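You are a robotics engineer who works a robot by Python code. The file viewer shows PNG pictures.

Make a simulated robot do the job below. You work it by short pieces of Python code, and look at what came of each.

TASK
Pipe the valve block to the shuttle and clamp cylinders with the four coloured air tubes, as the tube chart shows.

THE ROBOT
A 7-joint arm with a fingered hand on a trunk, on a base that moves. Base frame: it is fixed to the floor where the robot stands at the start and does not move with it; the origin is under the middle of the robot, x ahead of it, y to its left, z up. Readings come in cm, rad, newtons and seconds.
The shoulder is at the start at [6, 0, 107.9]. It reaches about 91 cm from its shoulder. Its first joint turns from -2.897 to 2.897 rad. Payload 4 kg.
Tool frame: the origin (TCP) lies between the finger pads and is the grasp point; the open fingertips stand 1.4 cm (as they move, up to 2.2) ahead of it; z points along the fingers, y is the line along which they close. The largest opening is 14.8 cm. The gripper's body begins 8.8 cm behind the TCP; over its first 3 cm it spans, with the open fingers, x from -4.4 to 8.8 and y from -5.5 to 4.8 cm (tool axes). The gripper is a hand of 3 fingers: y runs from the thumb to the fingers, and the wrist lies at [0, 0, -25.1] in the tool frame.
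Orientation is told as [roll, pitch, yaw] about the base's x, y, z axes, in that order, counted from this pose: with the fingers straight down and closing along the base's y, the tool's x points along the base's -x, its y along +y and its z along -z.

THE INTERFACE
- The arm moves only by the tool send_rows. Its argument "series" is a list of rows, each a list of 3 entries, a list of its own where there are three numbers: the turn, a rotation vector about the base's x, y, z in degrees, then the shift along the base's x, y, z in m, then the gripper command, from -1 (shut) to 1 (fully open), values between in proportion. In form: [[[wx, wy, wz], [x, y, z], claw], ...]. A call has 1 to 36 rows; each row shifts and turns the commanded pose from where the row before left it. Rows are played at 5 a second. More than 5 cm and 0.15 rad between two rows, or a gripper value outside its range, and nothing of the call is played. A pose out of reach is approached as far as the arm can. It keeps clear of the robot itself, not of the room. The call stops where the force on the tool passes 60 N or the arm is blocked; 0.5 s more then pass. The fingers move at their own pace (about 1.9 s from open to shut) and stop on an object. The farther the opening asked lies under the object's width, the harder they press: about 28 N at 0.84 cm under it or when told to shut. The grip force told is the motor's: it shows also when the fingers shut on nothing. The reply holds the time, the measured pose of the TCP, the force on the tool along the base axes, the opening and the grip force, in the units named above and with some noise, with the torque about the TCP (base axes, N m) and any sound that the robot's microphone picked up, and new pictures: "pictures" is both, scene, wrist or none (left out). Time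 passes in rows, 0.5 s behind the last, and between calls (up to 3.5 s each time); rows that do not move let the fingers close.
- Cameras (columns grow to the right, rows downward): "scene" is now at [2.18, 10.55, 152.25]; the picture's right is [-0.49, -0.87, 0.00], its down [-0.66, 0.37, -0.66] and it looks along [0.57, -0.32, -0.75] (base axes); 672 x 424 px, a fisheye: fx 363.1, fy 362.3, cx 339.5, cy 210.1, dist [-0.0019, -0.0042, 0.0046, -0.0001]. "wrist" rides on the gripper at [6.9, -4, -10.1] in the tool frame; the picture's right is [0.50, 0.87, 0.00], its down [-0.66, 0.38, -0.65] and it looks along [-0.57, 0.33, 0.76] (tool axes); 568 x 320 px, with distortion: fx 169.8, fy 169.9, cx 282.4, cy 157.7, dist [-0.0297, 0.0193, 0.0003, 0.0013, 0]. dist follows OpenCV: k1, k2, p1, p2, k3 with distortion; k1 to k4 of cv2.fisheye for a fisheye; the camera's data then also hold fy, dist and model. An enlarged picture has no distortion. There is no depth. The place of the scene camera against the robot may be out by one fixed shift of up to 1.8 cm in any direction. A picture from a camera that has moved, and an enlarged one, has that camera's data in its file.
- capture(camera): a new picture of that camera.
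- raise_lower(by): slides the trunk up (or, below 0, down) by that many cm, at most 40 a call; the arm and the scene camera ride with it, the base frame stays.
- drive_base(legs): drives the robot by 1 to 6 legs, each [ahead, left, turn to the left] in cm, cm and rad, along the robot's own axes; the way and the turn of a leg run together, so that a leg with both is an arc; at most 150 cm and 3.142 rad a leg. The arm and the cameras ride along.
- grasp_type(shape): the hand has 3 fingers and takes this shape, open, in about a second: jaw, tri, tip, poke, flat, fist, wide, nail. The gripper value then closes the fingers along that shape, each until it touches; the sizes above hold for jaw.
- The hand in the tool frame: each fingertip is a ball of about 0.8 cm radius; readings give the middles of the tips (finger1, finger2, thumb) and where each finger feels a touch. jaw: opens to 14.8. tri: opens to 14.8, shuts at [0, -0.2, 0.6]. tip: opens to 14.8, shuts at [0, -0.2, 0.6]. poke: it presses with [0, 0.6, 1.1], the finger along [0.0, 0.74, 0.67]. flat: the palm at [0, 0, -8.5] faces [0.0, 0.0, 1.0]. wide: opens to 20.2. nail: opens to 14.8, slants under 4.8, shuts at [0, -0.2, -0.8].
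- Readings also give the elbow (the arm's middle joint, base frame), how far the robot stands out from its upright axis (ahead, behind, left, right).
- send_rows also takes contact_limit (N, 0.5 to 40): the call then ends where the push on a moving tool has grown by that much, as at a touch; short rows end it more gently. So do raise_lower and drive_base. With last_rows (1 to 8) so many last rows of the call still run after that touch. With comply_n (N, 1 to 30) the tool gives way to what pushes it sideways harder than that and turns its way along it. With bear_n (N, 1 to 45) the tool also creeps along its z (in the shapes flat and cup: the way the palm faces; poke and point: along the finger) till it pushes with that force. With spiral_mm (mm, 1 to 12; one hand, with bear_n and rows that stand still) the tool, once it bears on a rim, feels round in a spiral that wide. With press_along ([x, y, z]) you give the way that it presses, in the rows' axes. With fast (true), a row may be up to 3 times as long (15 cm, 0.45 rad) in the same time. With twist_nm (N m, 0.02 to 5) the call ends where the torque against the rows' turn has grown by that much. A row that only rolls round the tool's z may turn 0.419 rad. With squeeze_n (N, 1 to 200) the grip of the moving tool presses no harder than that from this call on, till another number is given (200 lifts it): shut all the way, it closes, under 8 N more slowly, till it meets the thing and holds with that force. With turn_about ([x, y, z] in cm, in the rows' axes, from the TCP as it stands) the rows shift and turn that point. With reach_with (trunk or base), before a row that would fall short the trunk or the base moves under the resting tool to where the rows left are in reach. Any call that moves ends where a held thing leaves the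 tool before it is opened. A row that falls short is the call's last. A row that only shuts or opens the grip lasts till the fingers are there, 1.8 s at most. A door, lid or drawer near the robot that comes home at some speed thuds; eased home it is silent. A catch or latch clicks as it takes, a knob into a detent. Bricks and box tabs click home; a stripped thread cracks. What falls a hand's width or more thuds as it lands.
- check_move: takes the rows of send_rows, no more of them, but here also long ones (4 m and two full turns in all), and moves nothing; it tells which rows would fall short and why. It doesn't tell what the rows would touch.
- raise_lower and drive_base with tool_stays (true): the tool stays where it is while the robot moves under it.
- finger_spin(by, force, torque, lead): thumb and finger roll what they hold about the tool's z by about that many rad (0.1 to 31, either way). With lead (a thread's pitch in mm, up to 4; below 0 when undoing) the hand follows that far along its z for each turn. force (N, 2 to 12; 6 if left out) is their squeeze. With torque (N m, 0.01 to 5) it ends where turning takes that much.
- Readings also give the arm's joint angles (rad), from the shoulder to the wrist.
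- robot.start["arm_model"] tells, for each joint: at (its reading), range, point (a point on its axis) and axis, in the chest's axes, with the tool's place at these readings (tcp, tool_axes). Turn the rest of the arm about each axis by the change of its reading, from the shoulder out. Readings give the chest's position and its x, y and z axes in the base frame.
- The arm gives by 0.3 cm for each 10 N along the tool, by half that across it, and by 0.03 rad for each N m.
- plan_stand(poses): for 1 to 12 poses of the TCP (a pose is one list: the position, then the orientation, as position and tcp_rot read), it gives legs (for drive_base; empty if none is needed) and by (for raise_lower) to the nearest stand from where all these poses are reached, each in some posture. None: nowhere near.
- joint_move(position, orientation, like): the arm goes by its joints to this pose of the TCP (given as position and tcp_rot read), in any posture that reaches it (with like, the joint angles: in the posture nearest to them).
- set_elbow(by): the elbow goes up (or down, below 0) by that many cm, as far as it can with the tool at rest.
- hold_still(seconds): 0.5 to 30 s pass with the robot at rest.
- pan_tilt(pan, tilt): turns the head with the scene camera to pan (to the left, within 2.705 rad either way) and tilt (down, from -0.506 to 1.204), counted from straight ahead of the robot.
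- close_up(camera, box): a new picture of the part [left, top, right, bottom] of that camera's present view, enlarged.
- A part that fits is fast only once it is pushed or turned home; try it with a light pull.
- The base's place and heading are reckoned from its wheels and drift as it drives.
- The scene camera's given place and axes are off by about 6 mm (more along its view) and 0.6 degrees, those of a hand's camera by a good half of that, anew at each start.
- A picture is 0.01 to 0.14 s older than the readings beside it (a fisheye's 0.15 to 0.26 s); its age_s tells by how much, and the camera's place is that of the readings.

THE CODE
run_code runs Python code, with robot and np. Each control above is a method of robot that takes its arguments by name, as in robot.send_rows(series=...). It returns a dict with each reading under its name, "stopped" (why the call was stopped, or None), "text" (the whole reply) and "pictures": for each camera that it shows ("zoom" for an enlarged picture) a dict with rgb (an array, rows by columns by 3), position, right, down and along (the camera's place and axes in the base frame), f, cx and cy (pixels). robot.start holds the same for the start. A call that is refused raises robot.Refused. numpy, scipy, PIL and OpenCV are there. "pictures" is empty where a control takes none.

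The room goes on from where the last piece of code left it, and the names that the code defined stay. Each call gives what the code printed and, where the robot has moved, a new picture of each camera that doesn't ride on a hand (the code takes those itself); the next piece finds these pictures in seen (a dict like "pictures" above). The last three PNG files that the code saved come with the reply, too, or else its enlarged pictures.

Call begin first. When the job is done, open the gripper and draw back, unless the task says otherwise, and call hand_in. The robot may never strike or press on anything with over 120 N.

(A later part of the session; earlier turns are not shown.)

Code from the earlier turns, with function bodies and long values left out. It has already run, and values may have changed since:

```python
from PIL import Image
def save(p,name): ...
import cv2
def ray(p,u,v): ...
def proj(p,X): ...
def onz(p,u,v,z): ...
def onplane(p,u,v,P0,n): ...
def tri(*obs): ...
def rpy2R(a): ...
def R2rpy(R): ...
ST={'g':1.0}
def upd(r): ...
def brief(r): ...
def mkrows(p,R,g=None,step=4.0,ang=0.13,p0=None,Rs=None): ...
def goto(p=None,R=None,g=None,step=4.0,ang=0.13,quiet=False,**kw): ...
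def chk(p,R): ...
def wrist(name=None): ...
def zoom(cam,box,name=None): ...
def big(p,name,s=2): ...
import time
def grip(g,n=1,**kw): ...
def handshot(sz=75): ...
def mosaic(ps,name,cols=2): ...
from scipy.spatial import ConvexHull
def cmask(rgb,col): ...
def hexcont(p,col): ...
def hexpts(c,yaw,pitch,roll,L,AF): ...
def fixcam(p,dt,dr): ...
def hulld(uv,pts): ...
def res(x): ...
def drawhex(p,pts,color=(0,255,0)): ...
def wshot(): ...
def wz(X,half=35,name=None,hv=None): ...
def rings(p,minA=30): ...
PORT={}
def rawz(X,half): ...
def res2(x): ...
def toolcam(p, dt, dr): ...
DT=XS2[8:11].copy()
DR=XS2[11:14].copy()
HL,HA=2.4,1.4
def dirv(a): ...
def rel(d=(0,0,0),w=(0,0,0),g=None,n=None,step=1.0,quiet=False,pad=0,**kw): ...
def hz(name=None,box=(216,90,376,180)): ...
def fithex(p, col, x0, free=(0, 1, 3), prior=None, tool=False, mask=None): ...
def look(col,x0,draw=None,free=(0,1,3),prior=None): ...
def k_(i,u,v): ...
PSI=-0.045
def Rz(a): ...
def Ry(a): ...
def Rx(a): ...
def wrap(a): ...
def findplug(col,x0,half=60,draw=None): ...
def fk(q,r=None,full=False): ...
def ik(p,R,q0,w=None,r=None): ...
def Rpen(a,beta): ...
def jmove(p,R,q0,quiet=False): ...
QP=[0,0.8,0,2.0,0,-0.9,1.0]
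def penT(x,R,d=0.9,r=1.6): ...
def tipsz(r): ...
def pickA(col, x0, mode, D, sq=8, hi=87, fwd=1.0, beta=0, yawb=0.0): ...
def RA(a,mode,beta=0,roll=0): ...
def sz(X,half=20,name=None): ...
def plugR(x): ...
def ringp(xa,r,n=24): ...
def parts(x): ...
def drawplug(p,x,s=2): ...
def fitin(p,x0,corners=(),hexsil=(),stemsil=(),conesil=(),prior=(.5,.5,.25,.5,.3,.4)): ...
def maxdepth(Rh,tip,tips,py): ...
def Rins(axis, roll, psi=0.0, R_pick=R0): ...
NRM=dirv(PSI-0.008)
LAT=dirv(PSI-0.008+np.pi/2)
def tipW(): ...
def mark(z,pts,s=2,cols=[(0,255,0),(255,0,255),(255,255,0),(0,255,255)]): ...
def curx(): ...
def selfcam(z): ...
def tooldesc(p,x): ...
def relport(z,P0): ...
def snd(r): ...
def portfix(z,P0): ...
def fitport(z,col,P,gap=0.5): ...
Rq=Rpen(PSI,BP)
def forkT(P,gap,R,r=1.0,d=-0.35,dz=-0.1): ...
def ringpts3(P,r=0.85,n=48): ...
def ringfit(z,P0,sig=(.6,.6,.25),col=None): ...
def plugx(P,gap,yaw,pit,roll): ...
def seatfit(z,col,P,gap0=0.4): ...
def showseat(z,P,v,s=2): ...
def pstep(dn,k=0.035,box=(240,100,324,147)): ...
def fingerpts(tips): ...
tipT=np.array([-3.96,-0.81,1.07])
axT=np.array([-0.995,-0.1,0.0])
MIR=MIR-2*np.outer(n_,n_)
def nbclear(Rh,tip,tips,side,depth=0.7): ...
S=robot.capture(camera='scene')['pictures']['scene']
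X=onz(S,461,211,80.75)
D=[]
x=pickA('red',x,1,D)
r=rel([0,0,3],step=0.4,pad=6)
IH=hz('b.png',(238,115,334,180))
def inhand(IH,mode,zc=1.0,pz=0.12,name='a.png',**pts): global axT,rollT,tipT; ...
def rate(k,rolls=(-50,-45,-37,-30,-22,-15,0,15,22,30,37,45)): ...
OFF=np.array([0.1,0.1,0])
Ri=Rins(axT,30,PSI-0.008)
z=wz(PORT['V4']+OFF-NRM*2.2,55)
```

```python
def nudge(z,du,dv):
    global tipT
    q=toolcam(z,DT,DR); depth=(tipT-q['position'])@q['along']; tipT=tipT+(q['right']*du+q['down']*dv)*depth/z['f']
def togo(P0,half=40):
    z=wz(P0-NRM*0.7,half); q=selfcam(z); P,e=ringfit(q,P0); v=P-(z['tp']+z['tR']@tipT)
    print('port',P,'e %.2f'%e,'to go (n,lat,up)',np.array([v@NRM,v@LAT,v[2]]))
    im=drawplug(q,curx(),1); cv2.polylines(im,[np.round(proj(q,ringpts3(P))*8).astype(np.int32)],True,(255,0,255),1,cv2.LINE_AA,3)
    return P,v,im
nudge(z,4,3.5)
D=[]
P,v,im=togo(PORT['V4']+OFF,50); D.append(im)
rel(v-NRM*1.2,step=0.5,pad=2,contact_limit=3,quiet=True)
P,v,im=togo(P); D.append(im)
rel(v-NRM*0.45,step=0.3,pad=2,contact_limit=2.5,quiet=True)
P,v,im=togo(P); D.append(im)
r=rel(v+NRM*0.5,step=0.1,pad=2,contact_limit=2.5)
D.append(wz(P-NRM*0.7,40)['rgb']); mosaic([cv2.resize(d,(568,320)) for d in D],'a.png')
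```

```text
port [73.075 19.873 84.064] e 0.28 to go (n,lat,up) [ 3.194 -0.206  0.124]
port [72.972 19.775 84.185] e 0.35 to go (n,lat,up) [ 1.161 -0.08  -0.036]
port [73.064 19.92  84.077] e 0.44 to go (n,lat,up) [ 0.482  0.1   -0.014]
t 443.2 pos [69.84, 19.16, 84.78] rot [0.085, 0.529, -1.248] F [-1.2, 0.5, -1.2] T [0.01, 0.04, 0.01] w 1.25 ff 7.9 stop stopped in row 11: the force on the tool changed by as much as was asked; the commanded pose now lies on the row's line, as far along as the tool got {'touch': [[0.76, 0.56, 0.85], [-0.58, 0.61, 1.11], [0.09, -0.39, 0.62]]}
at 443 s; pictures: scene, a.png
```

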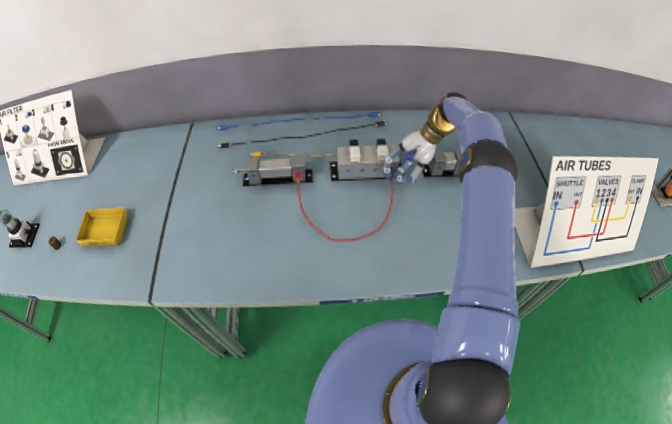

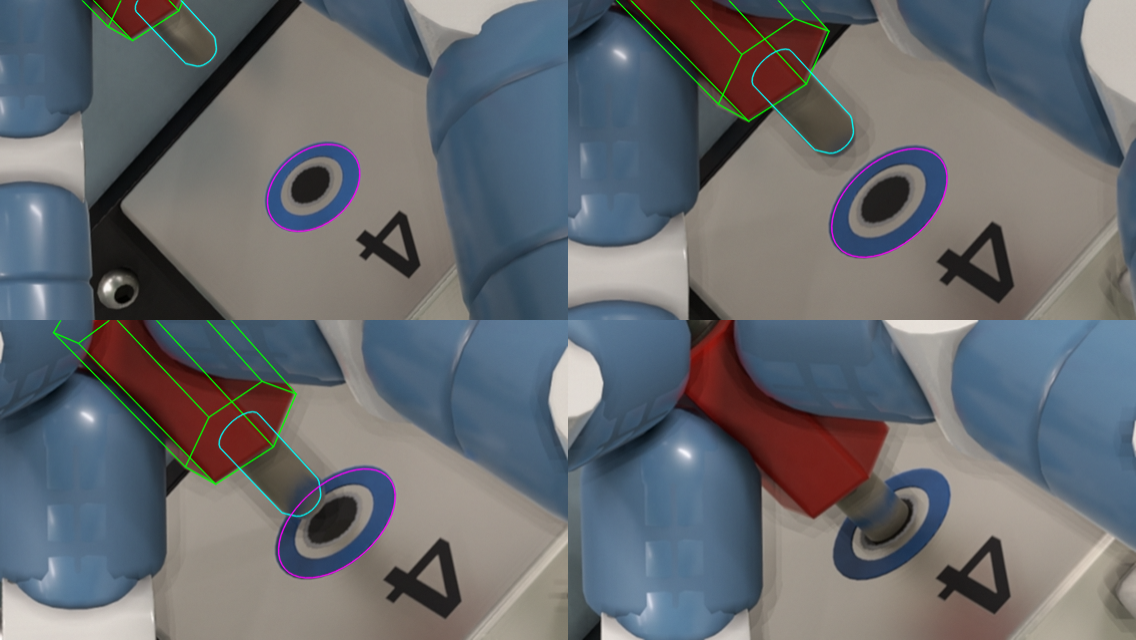

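```python
def linktouch(r):
    return [t for t in (r.get('touch') or []) if t is not None and (t[2]<-0.2 or np.hypot(t[0],t[1])>1.9)]
def feed(box,fmax=10,n=7,dn=0.2):
    for i in range(n):
        r=pstep(dn,box=box); print('   ',r.get('touch'))
        if -np.array(r['mean force'])@NRM>fmax or snd(r) or linktouch(r): break
    return r
D=[]
BX1=(262,130,346,186); BX0=(226,130,310,186)
rel(pad=2,quiet=True)
r=feed(BX1)
mosaic([cv2.resize(d,(568,320)) for d in D[-4:]],'a.png')
```

```text
[69.82, 19.07, 84.84] [-3.46, -0.04, -0.64] [[1.29, 0.58, 0.5], [-1.02, 0.13, 0.24], [-0.07, -0.93, 0.41]] 7.7 [] None
    [[0.72, 0.45, 0.68], [-0.56, 0.36, 1.12], [0.2, -0.54, 0.62]]
[69.97, 19.17, 84.9] [-4.78, 0.5, -0.56] [[1.29, 0.58, 0.5], [-1.02, 0.13, 0.24], [-0.07, -0.93, 0.41]] 7.9 [] None
    [[0.75, 0.47, 0.63], [-0.48, 0.37, 1.12], [0.06, -0.57, 0.66]]
[70.3, 19.02, 84.88] [-6.37, -0.71, 1.83] [[1.38, 0.48, 0.61], [-0.92, 0.22, 0.24], [0.1, -1.06, 0.4]] 8.1 [] None
    [[0.81, 0.32, 0.71], [-0.5, 0.45, 1.07], [0.05, -0.53, 0.67]]
[70.34, 19.01, 84.91] [-8.02, 0.55, -0.26] [[1.38, 0.48, 0.61], [-0.93, 0.09, 0.3], [0.1, -1.06, 0.4]] 7.9 [] None
    [[0.81, 0.3, 0.65], [-0.5, 0.26, 1.06], [0.09, -0.86, 0.82]]
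[70.47, 18.97, 85.01] [-11.08, 0.68, 1.46] [[1.31, 0.4, 0.48], [-0.93, 0.09, 0.3], [0.0, -1.25, 0.42]] 8.2 [] None
    [[0.89, 0.44, 0.78], [-0.49, 0.35, 1.26], [0.2, -0.93, 0.86]]
at 451 s; pictures: scene, a.png
```

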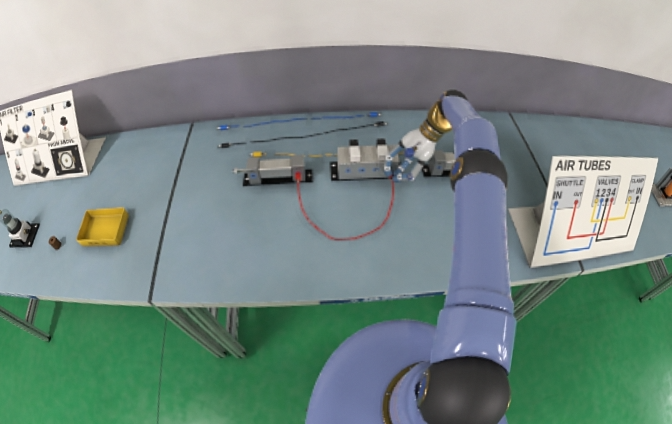

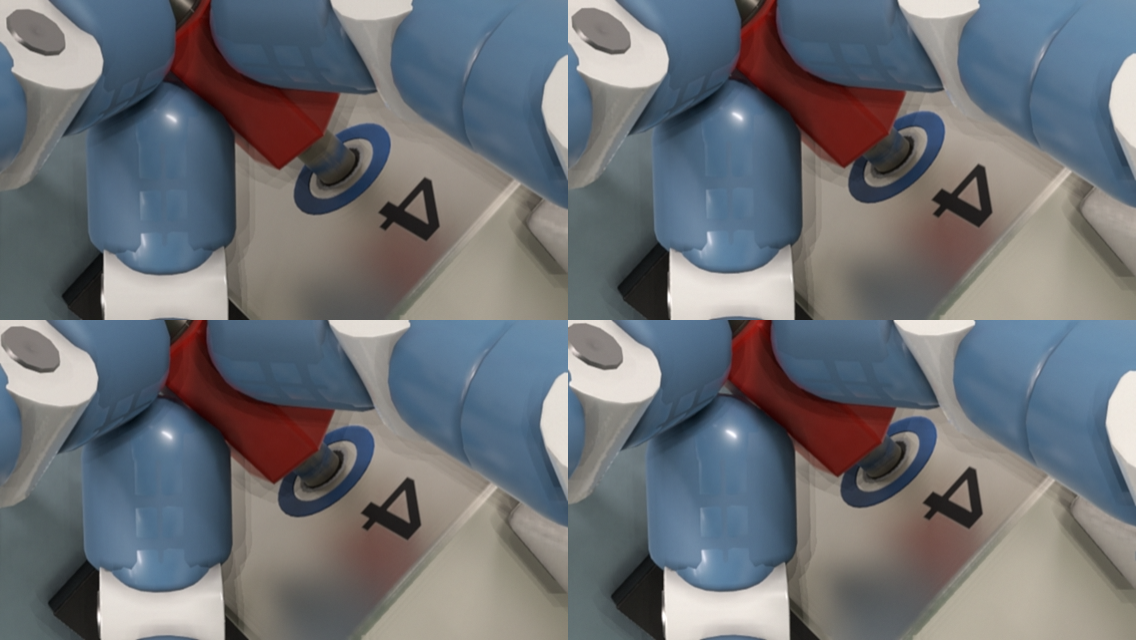

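```python
def letgo():
    F=-np.array(ST['r']['mean force'])@NRM
    rel(-NRM*0.05*F,step=0.2,pad=1,quiet=True)
    r=rel(-NRM*0.25,g=-0.74,n=2,pad=2); 
    r=rel(-NRM*0.7,g=-0.66,n=3,pad=2)
    r=rel(-NRM*0.5-ST['R'][:,2]*3.0,step=0.6,pad=1)
    r=rel(-NRM*2+[0,0,6],step=1.5,g=-0.4,quiet=True)
def forkgo(P,col,gap=0.65,beta=55):
    global Rq
    D=[]
    Rq=Rpen(PSI,beta); T=forkT(P,gap,Rq)
    jmove(T+[-4,0,11],Rq,QP,quiet=True)
    goto(T+[-2,0,4],step=2,g=-0.4,quiet=True); rel(pad=2,quiet=True)
    z=wz(P-NRM*1.5,50); q=selfcam(z); Pn,e=ringfit(q,P); v,e2=seatfit(q,col,Pn,gap); print(Pn,e,v,e2); D.append(showseat(q,Pn,v,1))
    T=forkT(Pn,v[0],Rq)
    r=rel(T+[-0.3,0,1.8]-ST['p'],g=-0.55,step=0.8,pad=2,contact_limit=3)
    z=wz(Pn-NRM*1.5,50); q=selfcam(z); Pn,e=ringfit(q,Pn); v,e2=seatfit(q,col,Pn,v[0]); print(Pn,e,v,e2); D.append(showseat(q,Pn,v,1))
    mosaic([cv2.resize(d,(568,320)) for d in D],'a.png')
    return Pn,v
letgo()
Pn,v=forkgo(P,'red')
```

```text
t 453.2 pos [70.08, 19.13, 84.9] rot [0.088, 0.531, -1.249] F [0.1, -0.5, 0.5] T [0.0, -0.01, -0.03] w 1.89 ff 0.0 stop None {}
t 454.3 pos [69.33, 19.22, 84.86] rot [0.088, 0.529, -1.249] F [0.8, 0.2, -0.3] T [0.02, 0.02, 0.02] w 2.45 ff 0.1 stop None {}
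t 455.8 pos [69.15, 17.64, 87.42] rot [0.088, 0.531, -1.249] F [0.2, 0.0, 0.3] T [0.01, 0.02, 0.01] w 2.46 ff 0.0 stop None {}
[73.029 19.663 83.926] 0.36248410848901413 [ 0.734 -0.06   0.004  0.561] 1.6719234188456915
t 463.6 pos [69.14, 19.8, 86.29] rot [0.622, 0.786, -2.396] F [0.1, -0.1, -0.8] T [0.05, -0.01, 0.03] w 3.2 ff 0.0 stop None {}
[72.958 19.717 83.927] 0.32501706066179115 [ 0.724 -0.064 -0.002 -0.519] 1.3886223048840378
at 464 s; pictures: scene, a.png
```

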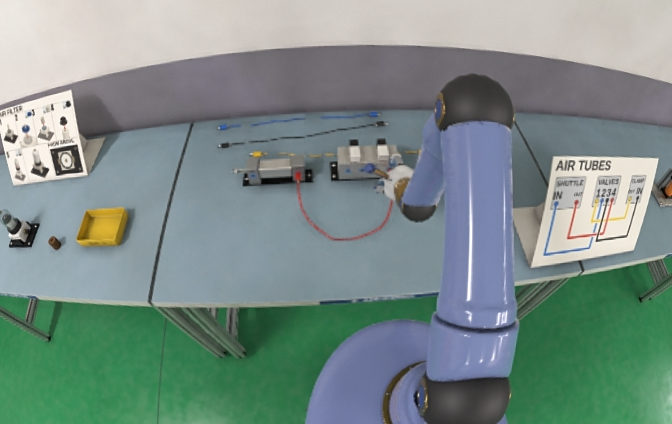

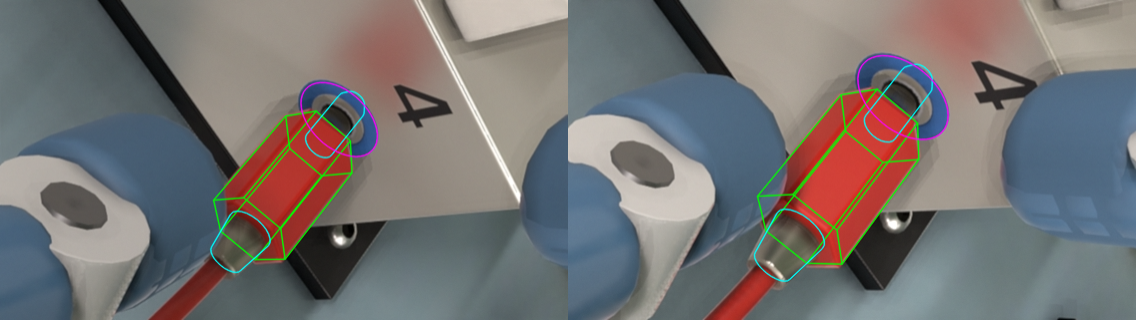

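```python
def forkpush(Pn,gap,col):
    global D
    D=[]
    T=forkT(Pn,gap+0.05,Rq)
    r=rel(T+[0,0,0.15]-ST['p'],step=0.4,pad=2,contact_limit=3)
    r=grip(-0.78,3)
    r=rel([0,0,-0.05],g=-1,n=2,pad=6,squeeze_n=15); print(r['fingertips'],r.get('mean force'))
    ok=False
    for i in range(12):
        r=pstep(0.25)
        if snd(r): ok=True; break
        if np.linalg.norm(r['mean force'])>33: break
    if ok: r=pstep(0.15)
    return ok
def forkoff(Pn,col):
    F=-np.array(ST['r']['mean force'])@NRM
    pstep(-0.06*F); pstep(-0.3)
    im=D[-1]
    grip(-0.55,3); r=rel([-0.3,0,2.2],step=0.8,pad=2,contact_limit=4,quiet=True)
    z=wz(Pn-NRM*1.2,45); Pn3,e=ringfit(z,Pn); v,e2=seatfit(z,col,Pn3,0.1); print('seat',Pn3,e,v,e2)
    mosaic([cv2.resize(d,(568,320)) for d in [D[0],im,z['rgb'],showseat(z,Pn3,v,1)]],'a.png')
    rel([-3,0,9],step=2,g=-0.4,quiet=True)
ok=forkpush(Pn,v[0],'red'); print(ok)
if ok: forkoff(Pn,'red')
else: mosaic([cv2.resize(d,(568,320)) for d in D[-4:]],'a.png')
```

```text
t 465.2 pos [69.37, 19.78, 84.66] rot [0.622, 0.786, -2.396] F [0.3, 0.5, 0.8] T [-0.02, 0.0, 0.0] w 3.2 ff 0.1 stop None {}
t 468.6 pos [69.32, 19.77, 84.66] rot [0.622, 0.785, -2.395] F [-1.5, -0.1, 2.1] T [0.03, -0.05, -0.01] w 1.2 ff 5.2 stop None {'touch': [[1.11, 0.43, 1.38], [-0.64, 0.36, 0.78], [0.06, -0.79, 0.88]]}
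[[1.15, 0.67, 0.56], [-0.95, 0.62, 0.51], [-0.05, -1.3, 0.56]] [-1.97, 0.73, 1.87]
[69.27, 19.82, 84.87] [-6.11, 0.57, 1.65] [[1.11, 0.66, 0.58], [-1.03, 0.68, 0.48], [-0.05, -1.43, 0.57]] 5.7 [] None
[69.33, 19.79, 84.75] [-8.86, 0.09, 2.91] [[1.11, 0.66, 0.58], [-1.1, 0.47, 0.52], [-0.05, -1.43, 0.57]] 5.0 [] None
[69.6, 19.81, 85.02] [-10.27, 0.8, 1.79] [[1.11, 0.59, 0.48], [-1.13, 0.58, 0.47], [-0.04, -1.41, 0.51]] 5.0 [] None
[69.77, 19.87, 84.87] [-11.91, 0.27, 1.81] [[1.11, 0.59, 0.48], [-1.13, 0.58, 0.47], [-0.04, -1.41, 0.51]] 4.6 [] None
[70.17, 19.81, 85.03] [-10.75, 0.1, 1.05] [[1.07, 0.56, 0.58], [-1.3, 0.6, 0.44], [-0.04, -1.41, 0.51]] 5.5 ['heard: snap'] None
[70.23, 19.94, 85.02] [-13.24, 0.33, 1.1] [[1.07, 0.48, 0.58], [-1.16, 0.51, 0.49], [-0.04, -1.41, 0.51]] 5.3 [] None
True
[69.72, 19.74, 85.18] [-1.16, 1.74, -0.09] [[0.89, 0.43, 0.4], [-0.93, 0.45, 0.36], [0.03, -1.36, 0.53]] 5.1 [] None
[69.6, 19.78, 85.15] [0.33, 0.33, 2.26] [[0.75, 0.44, 0.38], [-0.8, 0.53, 0.46], [0.03, -1.02, 0.48]] 4.9 [] None
seat [72.975 19.617 84.116] 0.35309390975906846 [ 0.015 -0.062 -0.034  0.525] 1.608980854120864
at 485 s; pictures: scene, a.png
```

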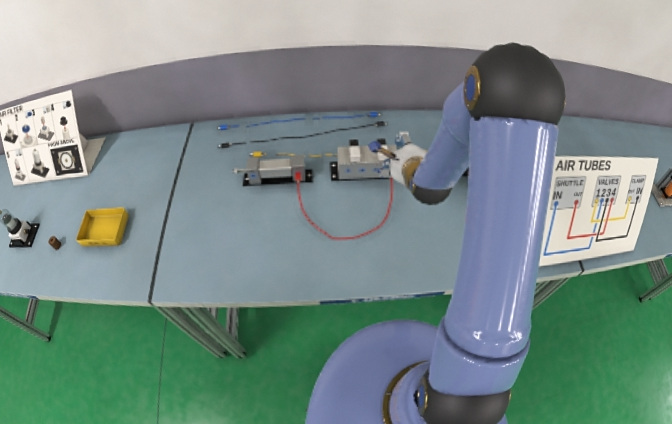

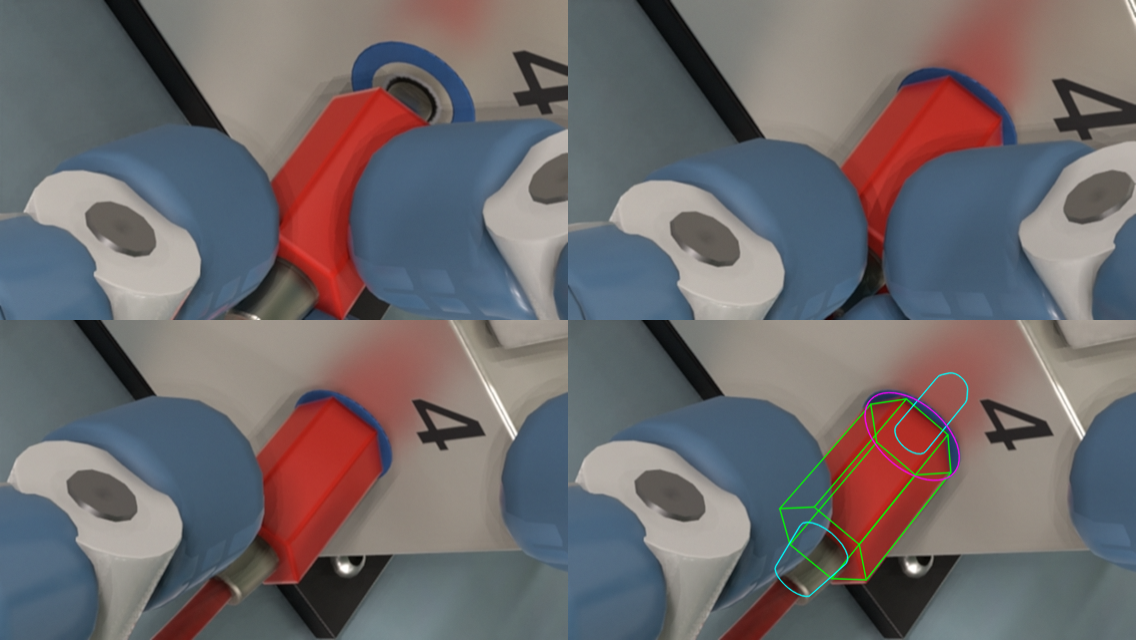

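```python
jmove([58,30,108],RA(1.2,1),[0,0.4,0,1.6,0,1.0,-1.7])
r=upd(robot.drive_base(legs=[[23,20,0]])); brief(r); print(r['robot x, y, heading'],r['stands out'])
r=robot.pan_tilt(pan=-0.15,tilt=0.9)
S=r['pictures']['scene']; save(S,'a.png')
goto([88,64,98],RA(1.55,1),quiet=True); print(ST['r']['joint angles'])
big(wshot(),'b.png')
```

```text
t 487.6 pos [58.07, 30.01, 108.08] rot [0.0, 0.005, 0.154] F [0.3, 0.2, -0.7] T [0.0, 0.0, 0.0] w 4.39 ff 0.1 stop None {}
[-0.094  0.409  0.002  1.617 -0.001  1.116 -1.64 ] [-0.082, 0.415, 0.019, 1.607, -0.009, 1.124, -1.635]
t 490.0 pos [81.89, 49.47, 108.1] rot [0.0, 0.003, 0.151] F [-0.1, -0.7, 0.1] T [0.01, -0.02, -0.01] w 4.39 ff 0.0 stop None {}
[28.33, 46.01, -0.007] [59.2, 32.4, 32.7, 32.4]
[-0.269, 0.799, 0.129, 1.288, -0.103, 1.066, -1.681]
at 492 s; pictures: scene, a.png, b.png
```

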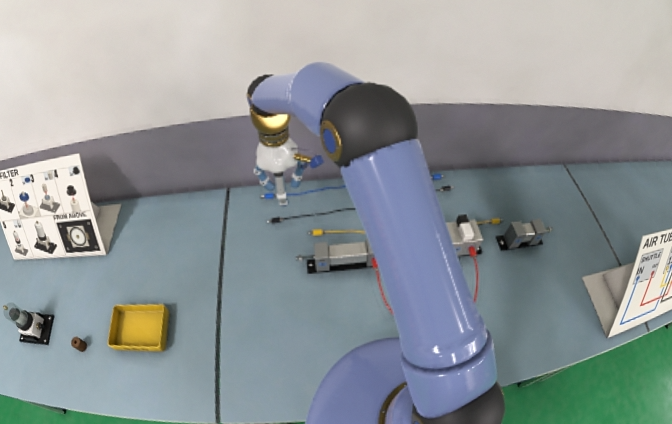

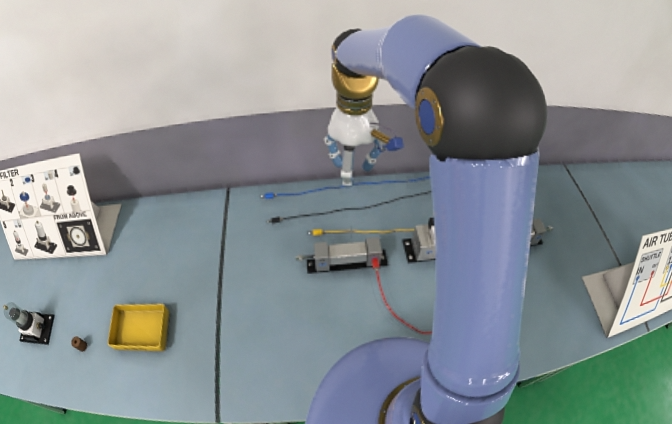

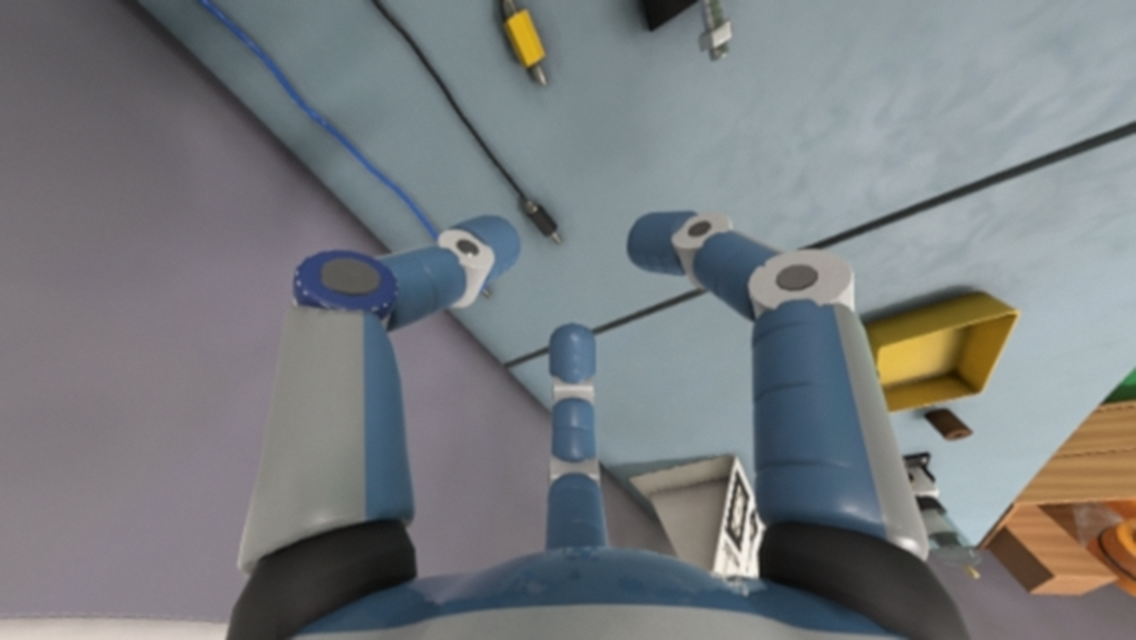

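```python
w=wshot(); X=onz(w,540/2,220/2,80.75); print(X,onz(w,488/2,292/2,80.75),'wall',onz(w,300/2,185/2,80.05),onz(w,505/2,365/2,80.05))
goto([X[0],X[1],87],RA(1.65,1),g=-0.45,quiet=True); rel(pad=1,quiet=True)
z=wz(X,60); h=cv2.cvtColor(z['rgb'],cv2.COLOR_RGB2HSV)
mosaic([z['rgb'],np.dstack([cmask(z['rgb'],'black')*255]*3),np.dstack([h[...,2]]*3),np.dstack([h[...,1]]*3)],'a.png')
uv=proj(z,X)[0].astype(int); print(uv); print(h[uv[1],uv[0]-60:uv[0]+60:6])
```

```text
[92.536 67.441 80.75 ] [101.237  71.114  80.75 ] wall [107.852  54.869  80.05 ] [107.146  81.387  80.05 ]
[288 162]
[[ 98  35 117]
 [ 99  33 108]
 [100  34  90]
 [ 99  34  76]
 [ 94  36  50]
 [ 96  35  72]
 [ 97  43  53]
 [100  28  27]
 [  0   6  45]
 [  0  11  46]
 [ 30  11  46]
 [ 15  11  45]
 [ 20  16  47]
 [ 30   6  45]
 [  0  11  69]
 [ 60   6  43]
 [ 98  24  43]
 [105  12  42]
 [105  12  42]
 [101  29  71]]
at 494 s; pictures: scene, a.png
```

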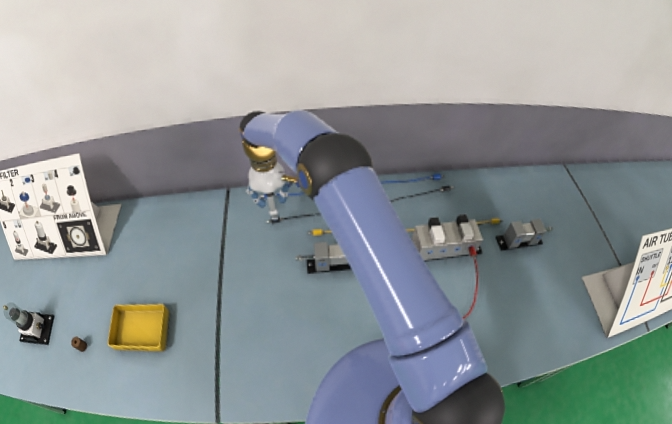

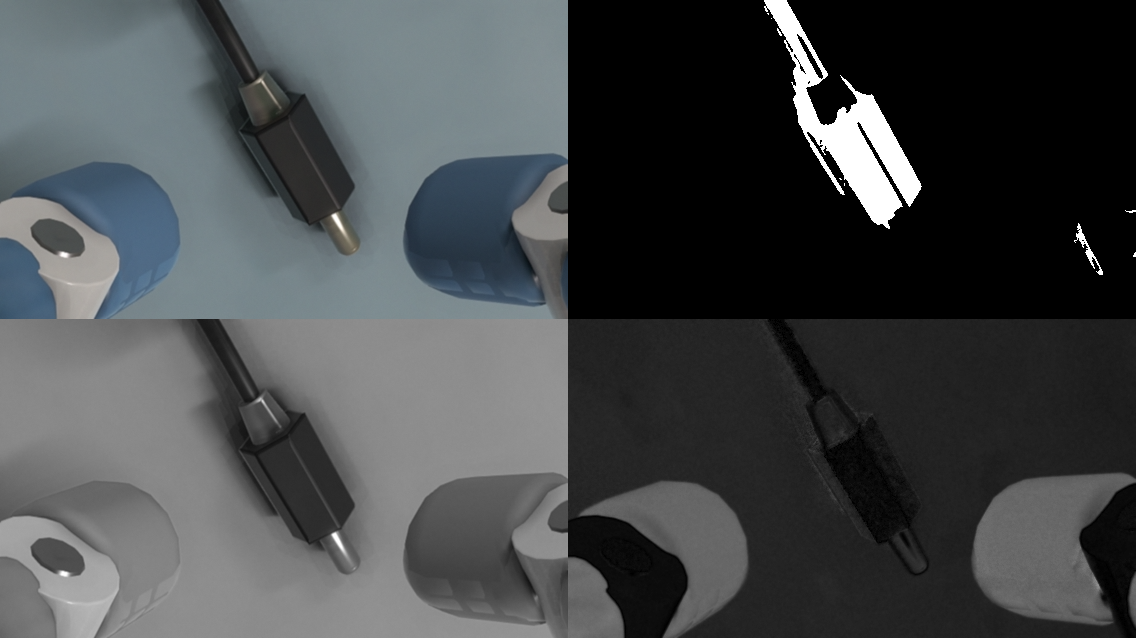

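```python
from scipy.ndimage import map_coordinates, gaussian_filter
def vis_edges(p,x):
    h,st,co=parts(x); c=x[:3]; R=plugR(x); o=p['position']; E=[]
    fn=[(h[i]+h[(i+1)%6])/2-(c+R[:,0]*HL/2) for i in range(6)]
    fv=[fn[i]@(o-(h[i]+h[6+(i+1)%6])/2)>0 for i in range(6)]
    front=R[:,0]@(o-h[0])>0; rear=-R[:,0]@(o-h[6])>0
    for i in range(6):
        if fv[i] or fv[i-1]: E.append((i,i+6))
        if fv[i] or front: E.append((i,(i+1)%6))
        if fv[i] or rear: E.append((6+i,6+(i+1)%6))
    return E
def edgescore(p,G,x,FM=None):
    h,st,co=[proj(p,P_) for P_ in parts(x)]; A=[];B=[]
    for i,j in vis_edges(p,x): A.append(h[i]);B.append(h[j])
    A=np.array(A);B=np.array(B); pts=[];nr=[];wt=[]
    def add(a,b,ex=None):
        L=np.linalg.norm(b-a)
        if L<1: return
        n=max(1,int(L/4)); t=(np.arange(n)+.5)/n; q=a+np.outer(t,b-a); k=np.ones(n,bool) if ex is None else hulld(ex,q)>3
        pts.extend(q[k]); nr.extend([[(b-a)[1]/L,-(b-a)[0]/L]]*k.sum()); wt.extend([L/n]*k.sum())
    for a,b in zip(A,B): add(a,b)
    for S in(st,co):
        v=S[ConvexHull(S).vertices]
        for a,b in zip(v,np.roll(v,-1,0)): add(a,b,h)
    pts=np.array(pts);nr=np.array(nr);wt=np.array(wt); co_=pts[:,::-1].T
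    J=[map_coordinates(g,co_,order=1) for g in G]
    e=np.sqrt(np.maximum(0,J[0]*nr[:,0]**2+2*J[1]*nr[:,0]*nr[:,1]+J[2]*nr[:,1]**2))
    return (np.sqrt(e)*wt).sum()/wt.sum()
def gradT(p,sg):
    L=np.log(p['rgb'].astype(float)+12); gx=np.stack([gaussian_filter(L[...,k],0.8,order=(0,1)) for k in range(3)]); gy=np.stack([gaussian_filter(L[...,k],0.8,order=(1,0)) for k in range(3)])
    m=np.sqrt((gx**2+gy**2).sum(0))+1e-6; s=np.minimum(m,0.15)/m; gx*=s; gy*=s
    return [gaussian_filter(t,sg) for t in((gx*gx).sum(0),(gx*gy).sum(0),(gy*gy).sum(0))]
from scipy.optimize import minimize
def edgefit(p,x0,free=(0,1,3),sgs=(4,2,1),prior=None):
    x=np.array(x0,float); x00=x.copy(); free=list(free); sc=np.array([.1,.1,.1,.05,.05,.1])[free]
    for sg in sgs:
        G=gradT(p,sg); xs=x.copy()
        def f(v):
            y=xs.copy(); y[free]+=v*sc
            return -edgescore(p,G,y)+(0 if prior is None else 0.002*(((y-x00)[free]/np.array(prior))**2).sum())
        s=minimize(f,np.zeros(len(free)),method='Nelder-Mead',options=dict(initial_simplex=np.vstack([np.zeros(len(free)),np.eye(len(free))*sg/2.5]),xatol=.03,fatol=1e-4,maxfev=400)); x[free]+=s.x*sc
    return x,-s.fun
_cm=cmask
def cmask(rgb,col):
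    if col!='black': return _cm(rgb,col)
    h=cv2.cvtColor(cv2.GaussianBlur(rgb,(5,5),0),cv2.COLOR_RGB2HSV).astype(int); S,V=h[...,1],h[...,2]
    m=((V<62)&(S<34))|((V<32)&(S<90))
    return cv2.morphologyEx(m.astype(np.uint8),cv2.MORPH_CLOSE,np.ones((7,7),np.uint8))
def findplug(col,x0,half=60,draw=None):
    p=wz(np.array(x0[:3]),half); x,e=fithex(p,col,x0)
    if col in('black','blue'): x,e=edgefit(p,x)
    print('plug',x[:4],'err %.2f'%e,'in tool',p['tR'].T@(x[:3]-p['tp']))
    if draw is not None: draw.append(drawplug(p,x,1))
    return x
t0=time.time(); D=[]; x=findplug('black',[*X,1.65,0,0],draw=D); print(time.time()-t0)
big({'rgb':D[0]},'a.png')
```

```text
plug [92.309 67.479 80.75   1.647] err 0.34 in tool [0.299 0.135 6.298]
2.9286768436431885
at 494 s; pictures: a.png
```

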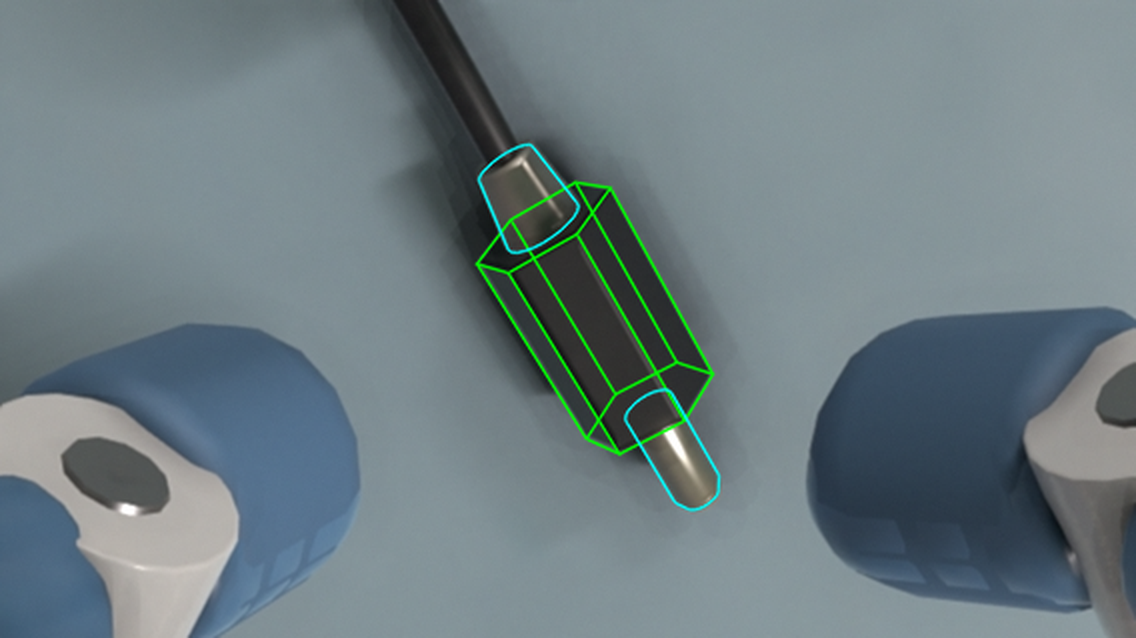

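```python
CAMT=np.array([6.9,-4,-10.1])+DT
def findplug(col,x0,half=60,draw=None):
    global TREL
    p=wz(np.array(x0[:3]),half); x,e=fithex(p,col,x0)
    if col in('black','blue'): x,e=edgefit(p,x)
    TREL=p['position']-p['tR']@CAMT   # TCP as the camera's pose has it
    print('plug',x[:4],'err %.2f'%e,'in tool',p['tR'].T@(x[:3]-TREL))
    if draw is not None: draw.append(drawplug(p,x,1))
    return x
def pickA(col,x0,mode,D,sq=8,hi=87,fwd=1.15,beta=0,yawb=0.0,roll=0,g=-0.45):
    x=np.array(x0,float)
    def RT(x):
        R=RA(x[3]+yawb,mode,beta,roll); side=R@(np.array([0,-1.,0]) if mode==0 else np.array([.866,.5,0]))
        T=x[:3]-dirv(x[3])*fwd-side*0.4-R[:,2]*0.6; return R,T
    R,T=RT(x); goto([x[0],x[1],hi],R,g=g,quiet=True); rel(pad=1,quiet=True)
    x=findplug(col,x,draw=D)
    R,T=RT(x); T[2]=83.3
    goto(T,R,quiet=True); rel(pad=1,quiet=True)
    x=findplug(col,x,draw=D)
    R,T=RT(x); d=T-TREL; d[2]=-0.9; rel(d,quiet=True)
    r=rel([0,0,-1.6],step=0.15,contact_limit=2.0,quiet=True)
    r=grip(-1,7,squeeze_n=sq); brief(r); print(r['fingertips'],tipsz(r))
    D.append(hz()['rgb'])
    return x
D=[]
x=pickA('black',x,1,D,fwd=1.25)
r=rel([0,-0.5,3],step=0.4,pad=6); print(r['fingertips']); IH=hz('b.png',(238,115,334,180)); D.append(IH['rgb'])
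mosaic([cv2.resize(d,(568,320)) for d in D],'a.png')
```

```text
plug [92.491 67.545 80.75   1.646] err 0.34 in tool [-0.115  0.136  6.301]
plug [92.302 67.475 80.75   1.648] err 0.33 in tool [-0.18   0.97   2.565]
t 499.2 pos [92.96, 66.06, 81.54] rot [0.001, 0.0, 0.598] F [0.3, -0.2, 0.2] T [-0.02, 0.01, 0.01] w 4.14 ff 0.2 stop stopped in row 9: the force on the tool changed by as much as was asked; the commanded pose now lies on the row's line, as far along as the tool got {'touch': [None, None, [0.05, -3.05, 1.51]]}
t 501.1 pos [92.98, 66.02, 81.59] rot [0.001, 0.0, 0.598] F [-0.5, -1.2, 2.0] T [-0.02, 0.0, 0.01] w 0.54 ff 4.1 stop None {'touch': [None, None, [0.11, -0.37, 1.39]]}
[[1.7, 1.06, 0.66], [-1.58, 1.0, 0.52], [0.01, -0.32, 0.64]] [80.93 81.07 80.95]
t 504.3 pos [92.97, 65.57, 84.52] rot [0.003, 0.0, 0.598] F [-0.3, -0.6, 0.3] T [0.0, 0.03, 0.01] w 0.49 ff 7.9 stop None {'touch': [[0.93, 0.68, 0.67], None, [0.08, 0.28, 0.55]]}
[[1.4, 0.9, 0.46], [-1.01, 0.57, 0.27], [0.03, -0.18, 0.5]]
at 504 s; pictures: scene, b.png, a.png
```

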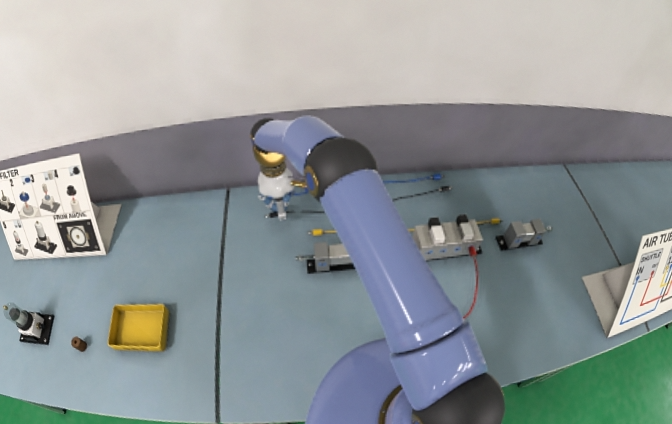

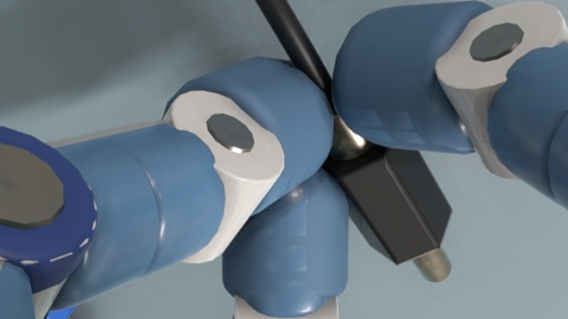

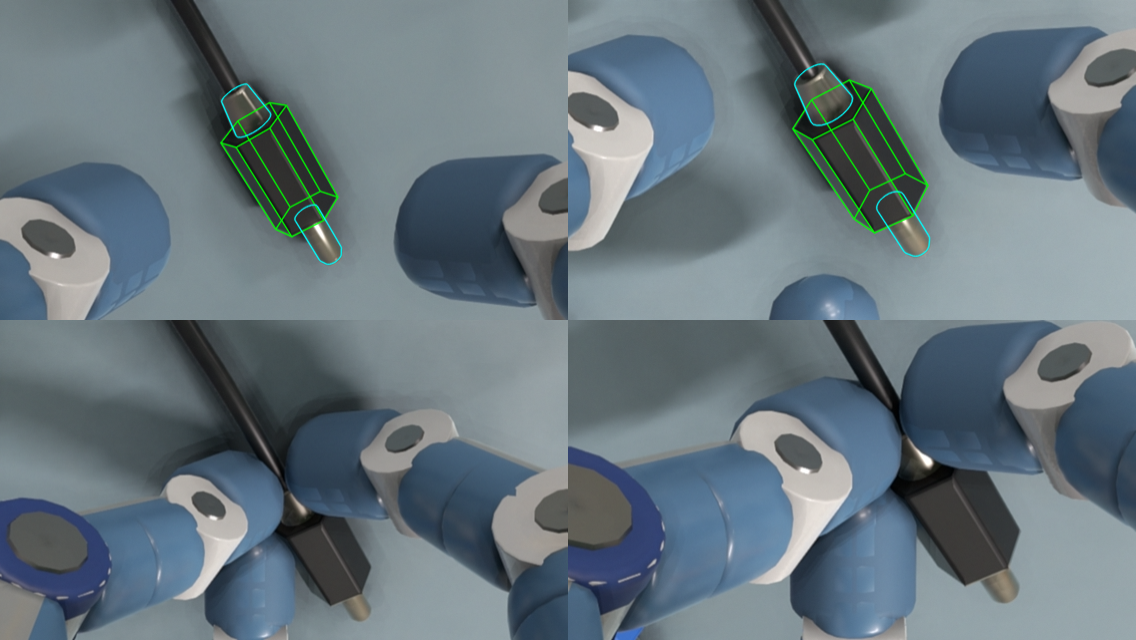

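```python
def inhand(IH,mode,zc=1.0,pz=0.12,name='a.png',fw=1.3,**pts):
    global tipT,axT,XIN
    q=selfcam(IH); M=np.eye(3) if mode==0 else MIR
    a=IH['tR']@M@[-0.98,-0.18,0]
    x0=np.r_[IH['tp']+IH['tR']@M@[-fw,-0.6,zc],np.arctan2(a[1],a[0]),-np.arcsin(a[2]),0]
    xi,cst,sd=fitin(q,x0,prior=(.5,.5,pz,.5,.2,.4),**pts); print('cost',round(cst,1)); tipT,axT=tooldesc(q,xi)
    print('mirrored',M@tipT,M@axT); XIN=xi
    if name: Image.fromarray(drawplug(q,xi)).save(name)
    return xi
xi=inhand(IH,1,fw=2.5,pz=.3,corners=[(452,210),(440,247),(397,265),(416,150),(385,155),(331,180)],hexsil=[(365,238)],stemsil=[(450,268),(447,277),(435,281),(417,264),(442,250)])
r=upd(robot.hold_still(seconds=2)); brief(r); z=hz('b.png',(238,115,334,180))
```

```text
cost 292.0
centre [-1.804  3.614  2.431] axis [-0.457  0.867  0.198] tip [-2.992  5.869  2.948]
mirrored [-6.579 -0.342  2.948] [-0.979 -0.038  0.198]
t 506.3 pos [92.97, 65.57, 84.52] rot [0.003, 0.0, 0.598] F [0.3, 0.3, -0.4] T [-0.02, 0.0, -0.02] w 0.49 ff 8.0 stop None {'touch': [[0.81, 0.71, 0.73], None, [0.16, 0.29, 0.49]]}
at 506 s; pictures: scene, a.png, b.png
```

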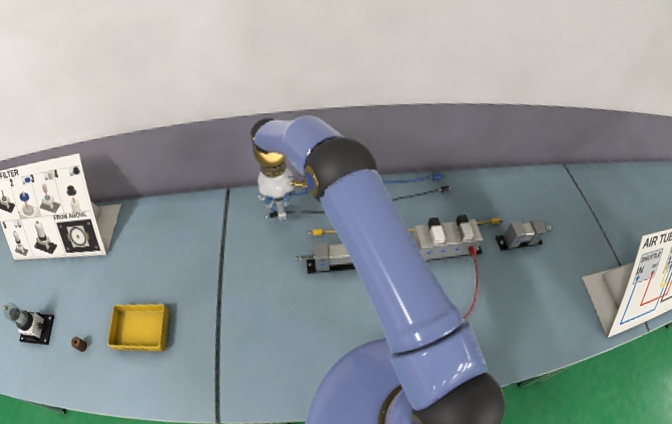

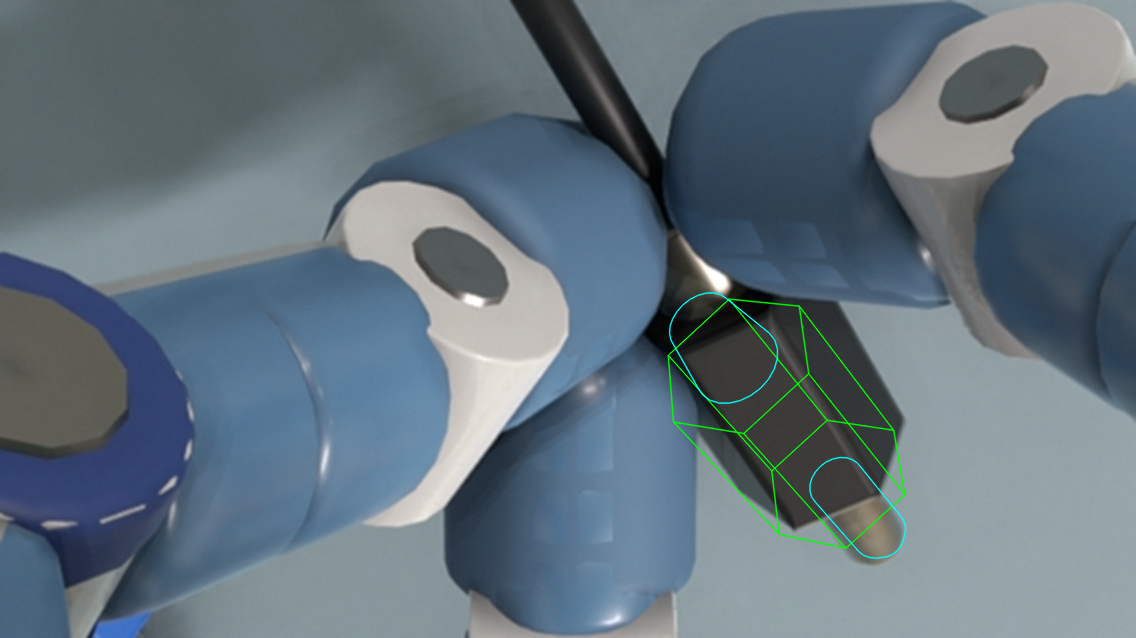

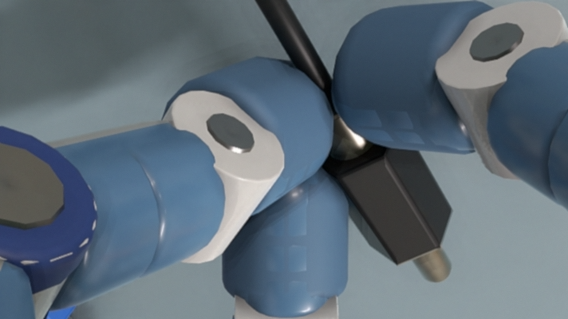

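```python
def pickA(col,x0,mode,D,sq=8,hi=86,fwd=1.1,beta=0,yawb=0.0,roll=0,g=-0.45):
    x=np.array(x0,float)
    def RT(x,R=None):
        R=RA(x[3]+yawb,mode,beta,roll) if R is None else R
        side=R@(np.array([0,-1.,0]) if mode==0 else np.array([.866,.5,0]))
        T=x[:3]-dirv(x[3])*fwd-side*0.4-R[:,2]*0.6; return R,T
    R,T=RT(x); goto([x[0],x[1],hi],R,g=g,quiet=True); rel(pad=1,quiet=True)
    x=findplug(col,x,draw=D)
    R,T=RT(x); T[2]=83.3
    goto(T,R,quiet=True); rel(pad=1,quiet=True)
    x=findplug(col,x)
    _,T=RT(x,R); d=T-TREL; d[2]=81.85-TREL[2]; rel(d,step=0.5,pad=2,quiet=True)
    for i in range(2):
        x=findplug(col,x,draw=D if i==0 else None)
        _,T=RT(x,R); d=T-TREL; d[2]=0; print('  corr',d, 'fwd now %.2f'%((x[:3]-TREL)@dirv(x[3])))
        if np.linalg.norm(d)<0.06: break
        rel(d,pad=2,quiet=True)
    r=rel([0,0,-0.9],step=0.12,contact_limit=2.0,quiet=True)
    r=grip(-1,7,squeeze_n=sq); brief(r); print(r['fingertips'],tipsz(r))
    D.append(hz()['rgb'])
    return x
rel([0,0,-2.7],step=0.3,contact_limit=3,quiet=True); grip(-0.45,3); rel([0,1.5,4],quiet=True)
D=[]
x=pickA('black',[92.3,68.3,80.75,1.65,0,0],1,D)
r=rel([0,-0.5,3],step=0.4,pad=6); print(r['fingertips']); IH=hz('b.png',(238,115,334,180)); D.append(IH['rgb'])
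mosaic([cv2.resize(d,(568,320)) for d in D],'a.png')
```

```text
plug [92.201 67.338 80.75   1.684] err 0.34 in tool [ 0.521 -0.599  5.234]
plug [92.331 67.674 80.75   1.683] err 0.34 in tool [-0.25   1.153  2.633]
plug [92.246 67.584 80.75   1.684] err 0.33 in tool [-0.181  1.118  1.122]
  corr [ 0.012 -0.04   0.   ] fwd now 1.06
t 516.8 pos [92.6, 66.53, 81.51] rot [-0.004, -0.006, 0.635] F [-0.5, 0.0, 1.7] T [-0.05, 0.0, -0.01] w 4.06 ff 0.0 stop stopped in row 5: the force on the tool changed by as much as was asked; the commanded pose now lies on the row's line, as far along as the tool got {'touch': [[2.35, 1.46, 1.45], [-2.33, 1.49, 1.45], None]}
t 519.3 pos [92.69, 66.5, 81.54] rot [-0.004, -0.006, 0.635] F [0.0, -0.2, 1.3] T [-0.03, 0.03, -0.04] w 1.2 ff 4.6 stop None {'touch': [[1.08, 0.57, 0.9], [-0.35, 0.51, 0.55], [0.32, -0.53, 0.76]]}
[[1.61, 0.88, 0.54], [-0.96, 0.26, 0.36], [0.02, -0.91, 0.39]] [80.99 81.18 81.15]
t 522.3 pos [92.71, 66.01, 84.49] rot [-0.004, -0.006, 0.635] F [-0.1, -0.5, -0.3] T [-0.01, -0.03, -0.01] w 1.13 ff 7.8 stop None {'touch': [[0.77, 0.46, 0.69], [-0.49, 0.45, 1.01], [-0.08, -0.19, 0.59]]}
[[1.3, 0.66, 0.55], [-0.99, 0.35, 0.42], [0.01, -0.69, 0.41]]
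at 522 s; pictures: scene, b.png, a.png
```

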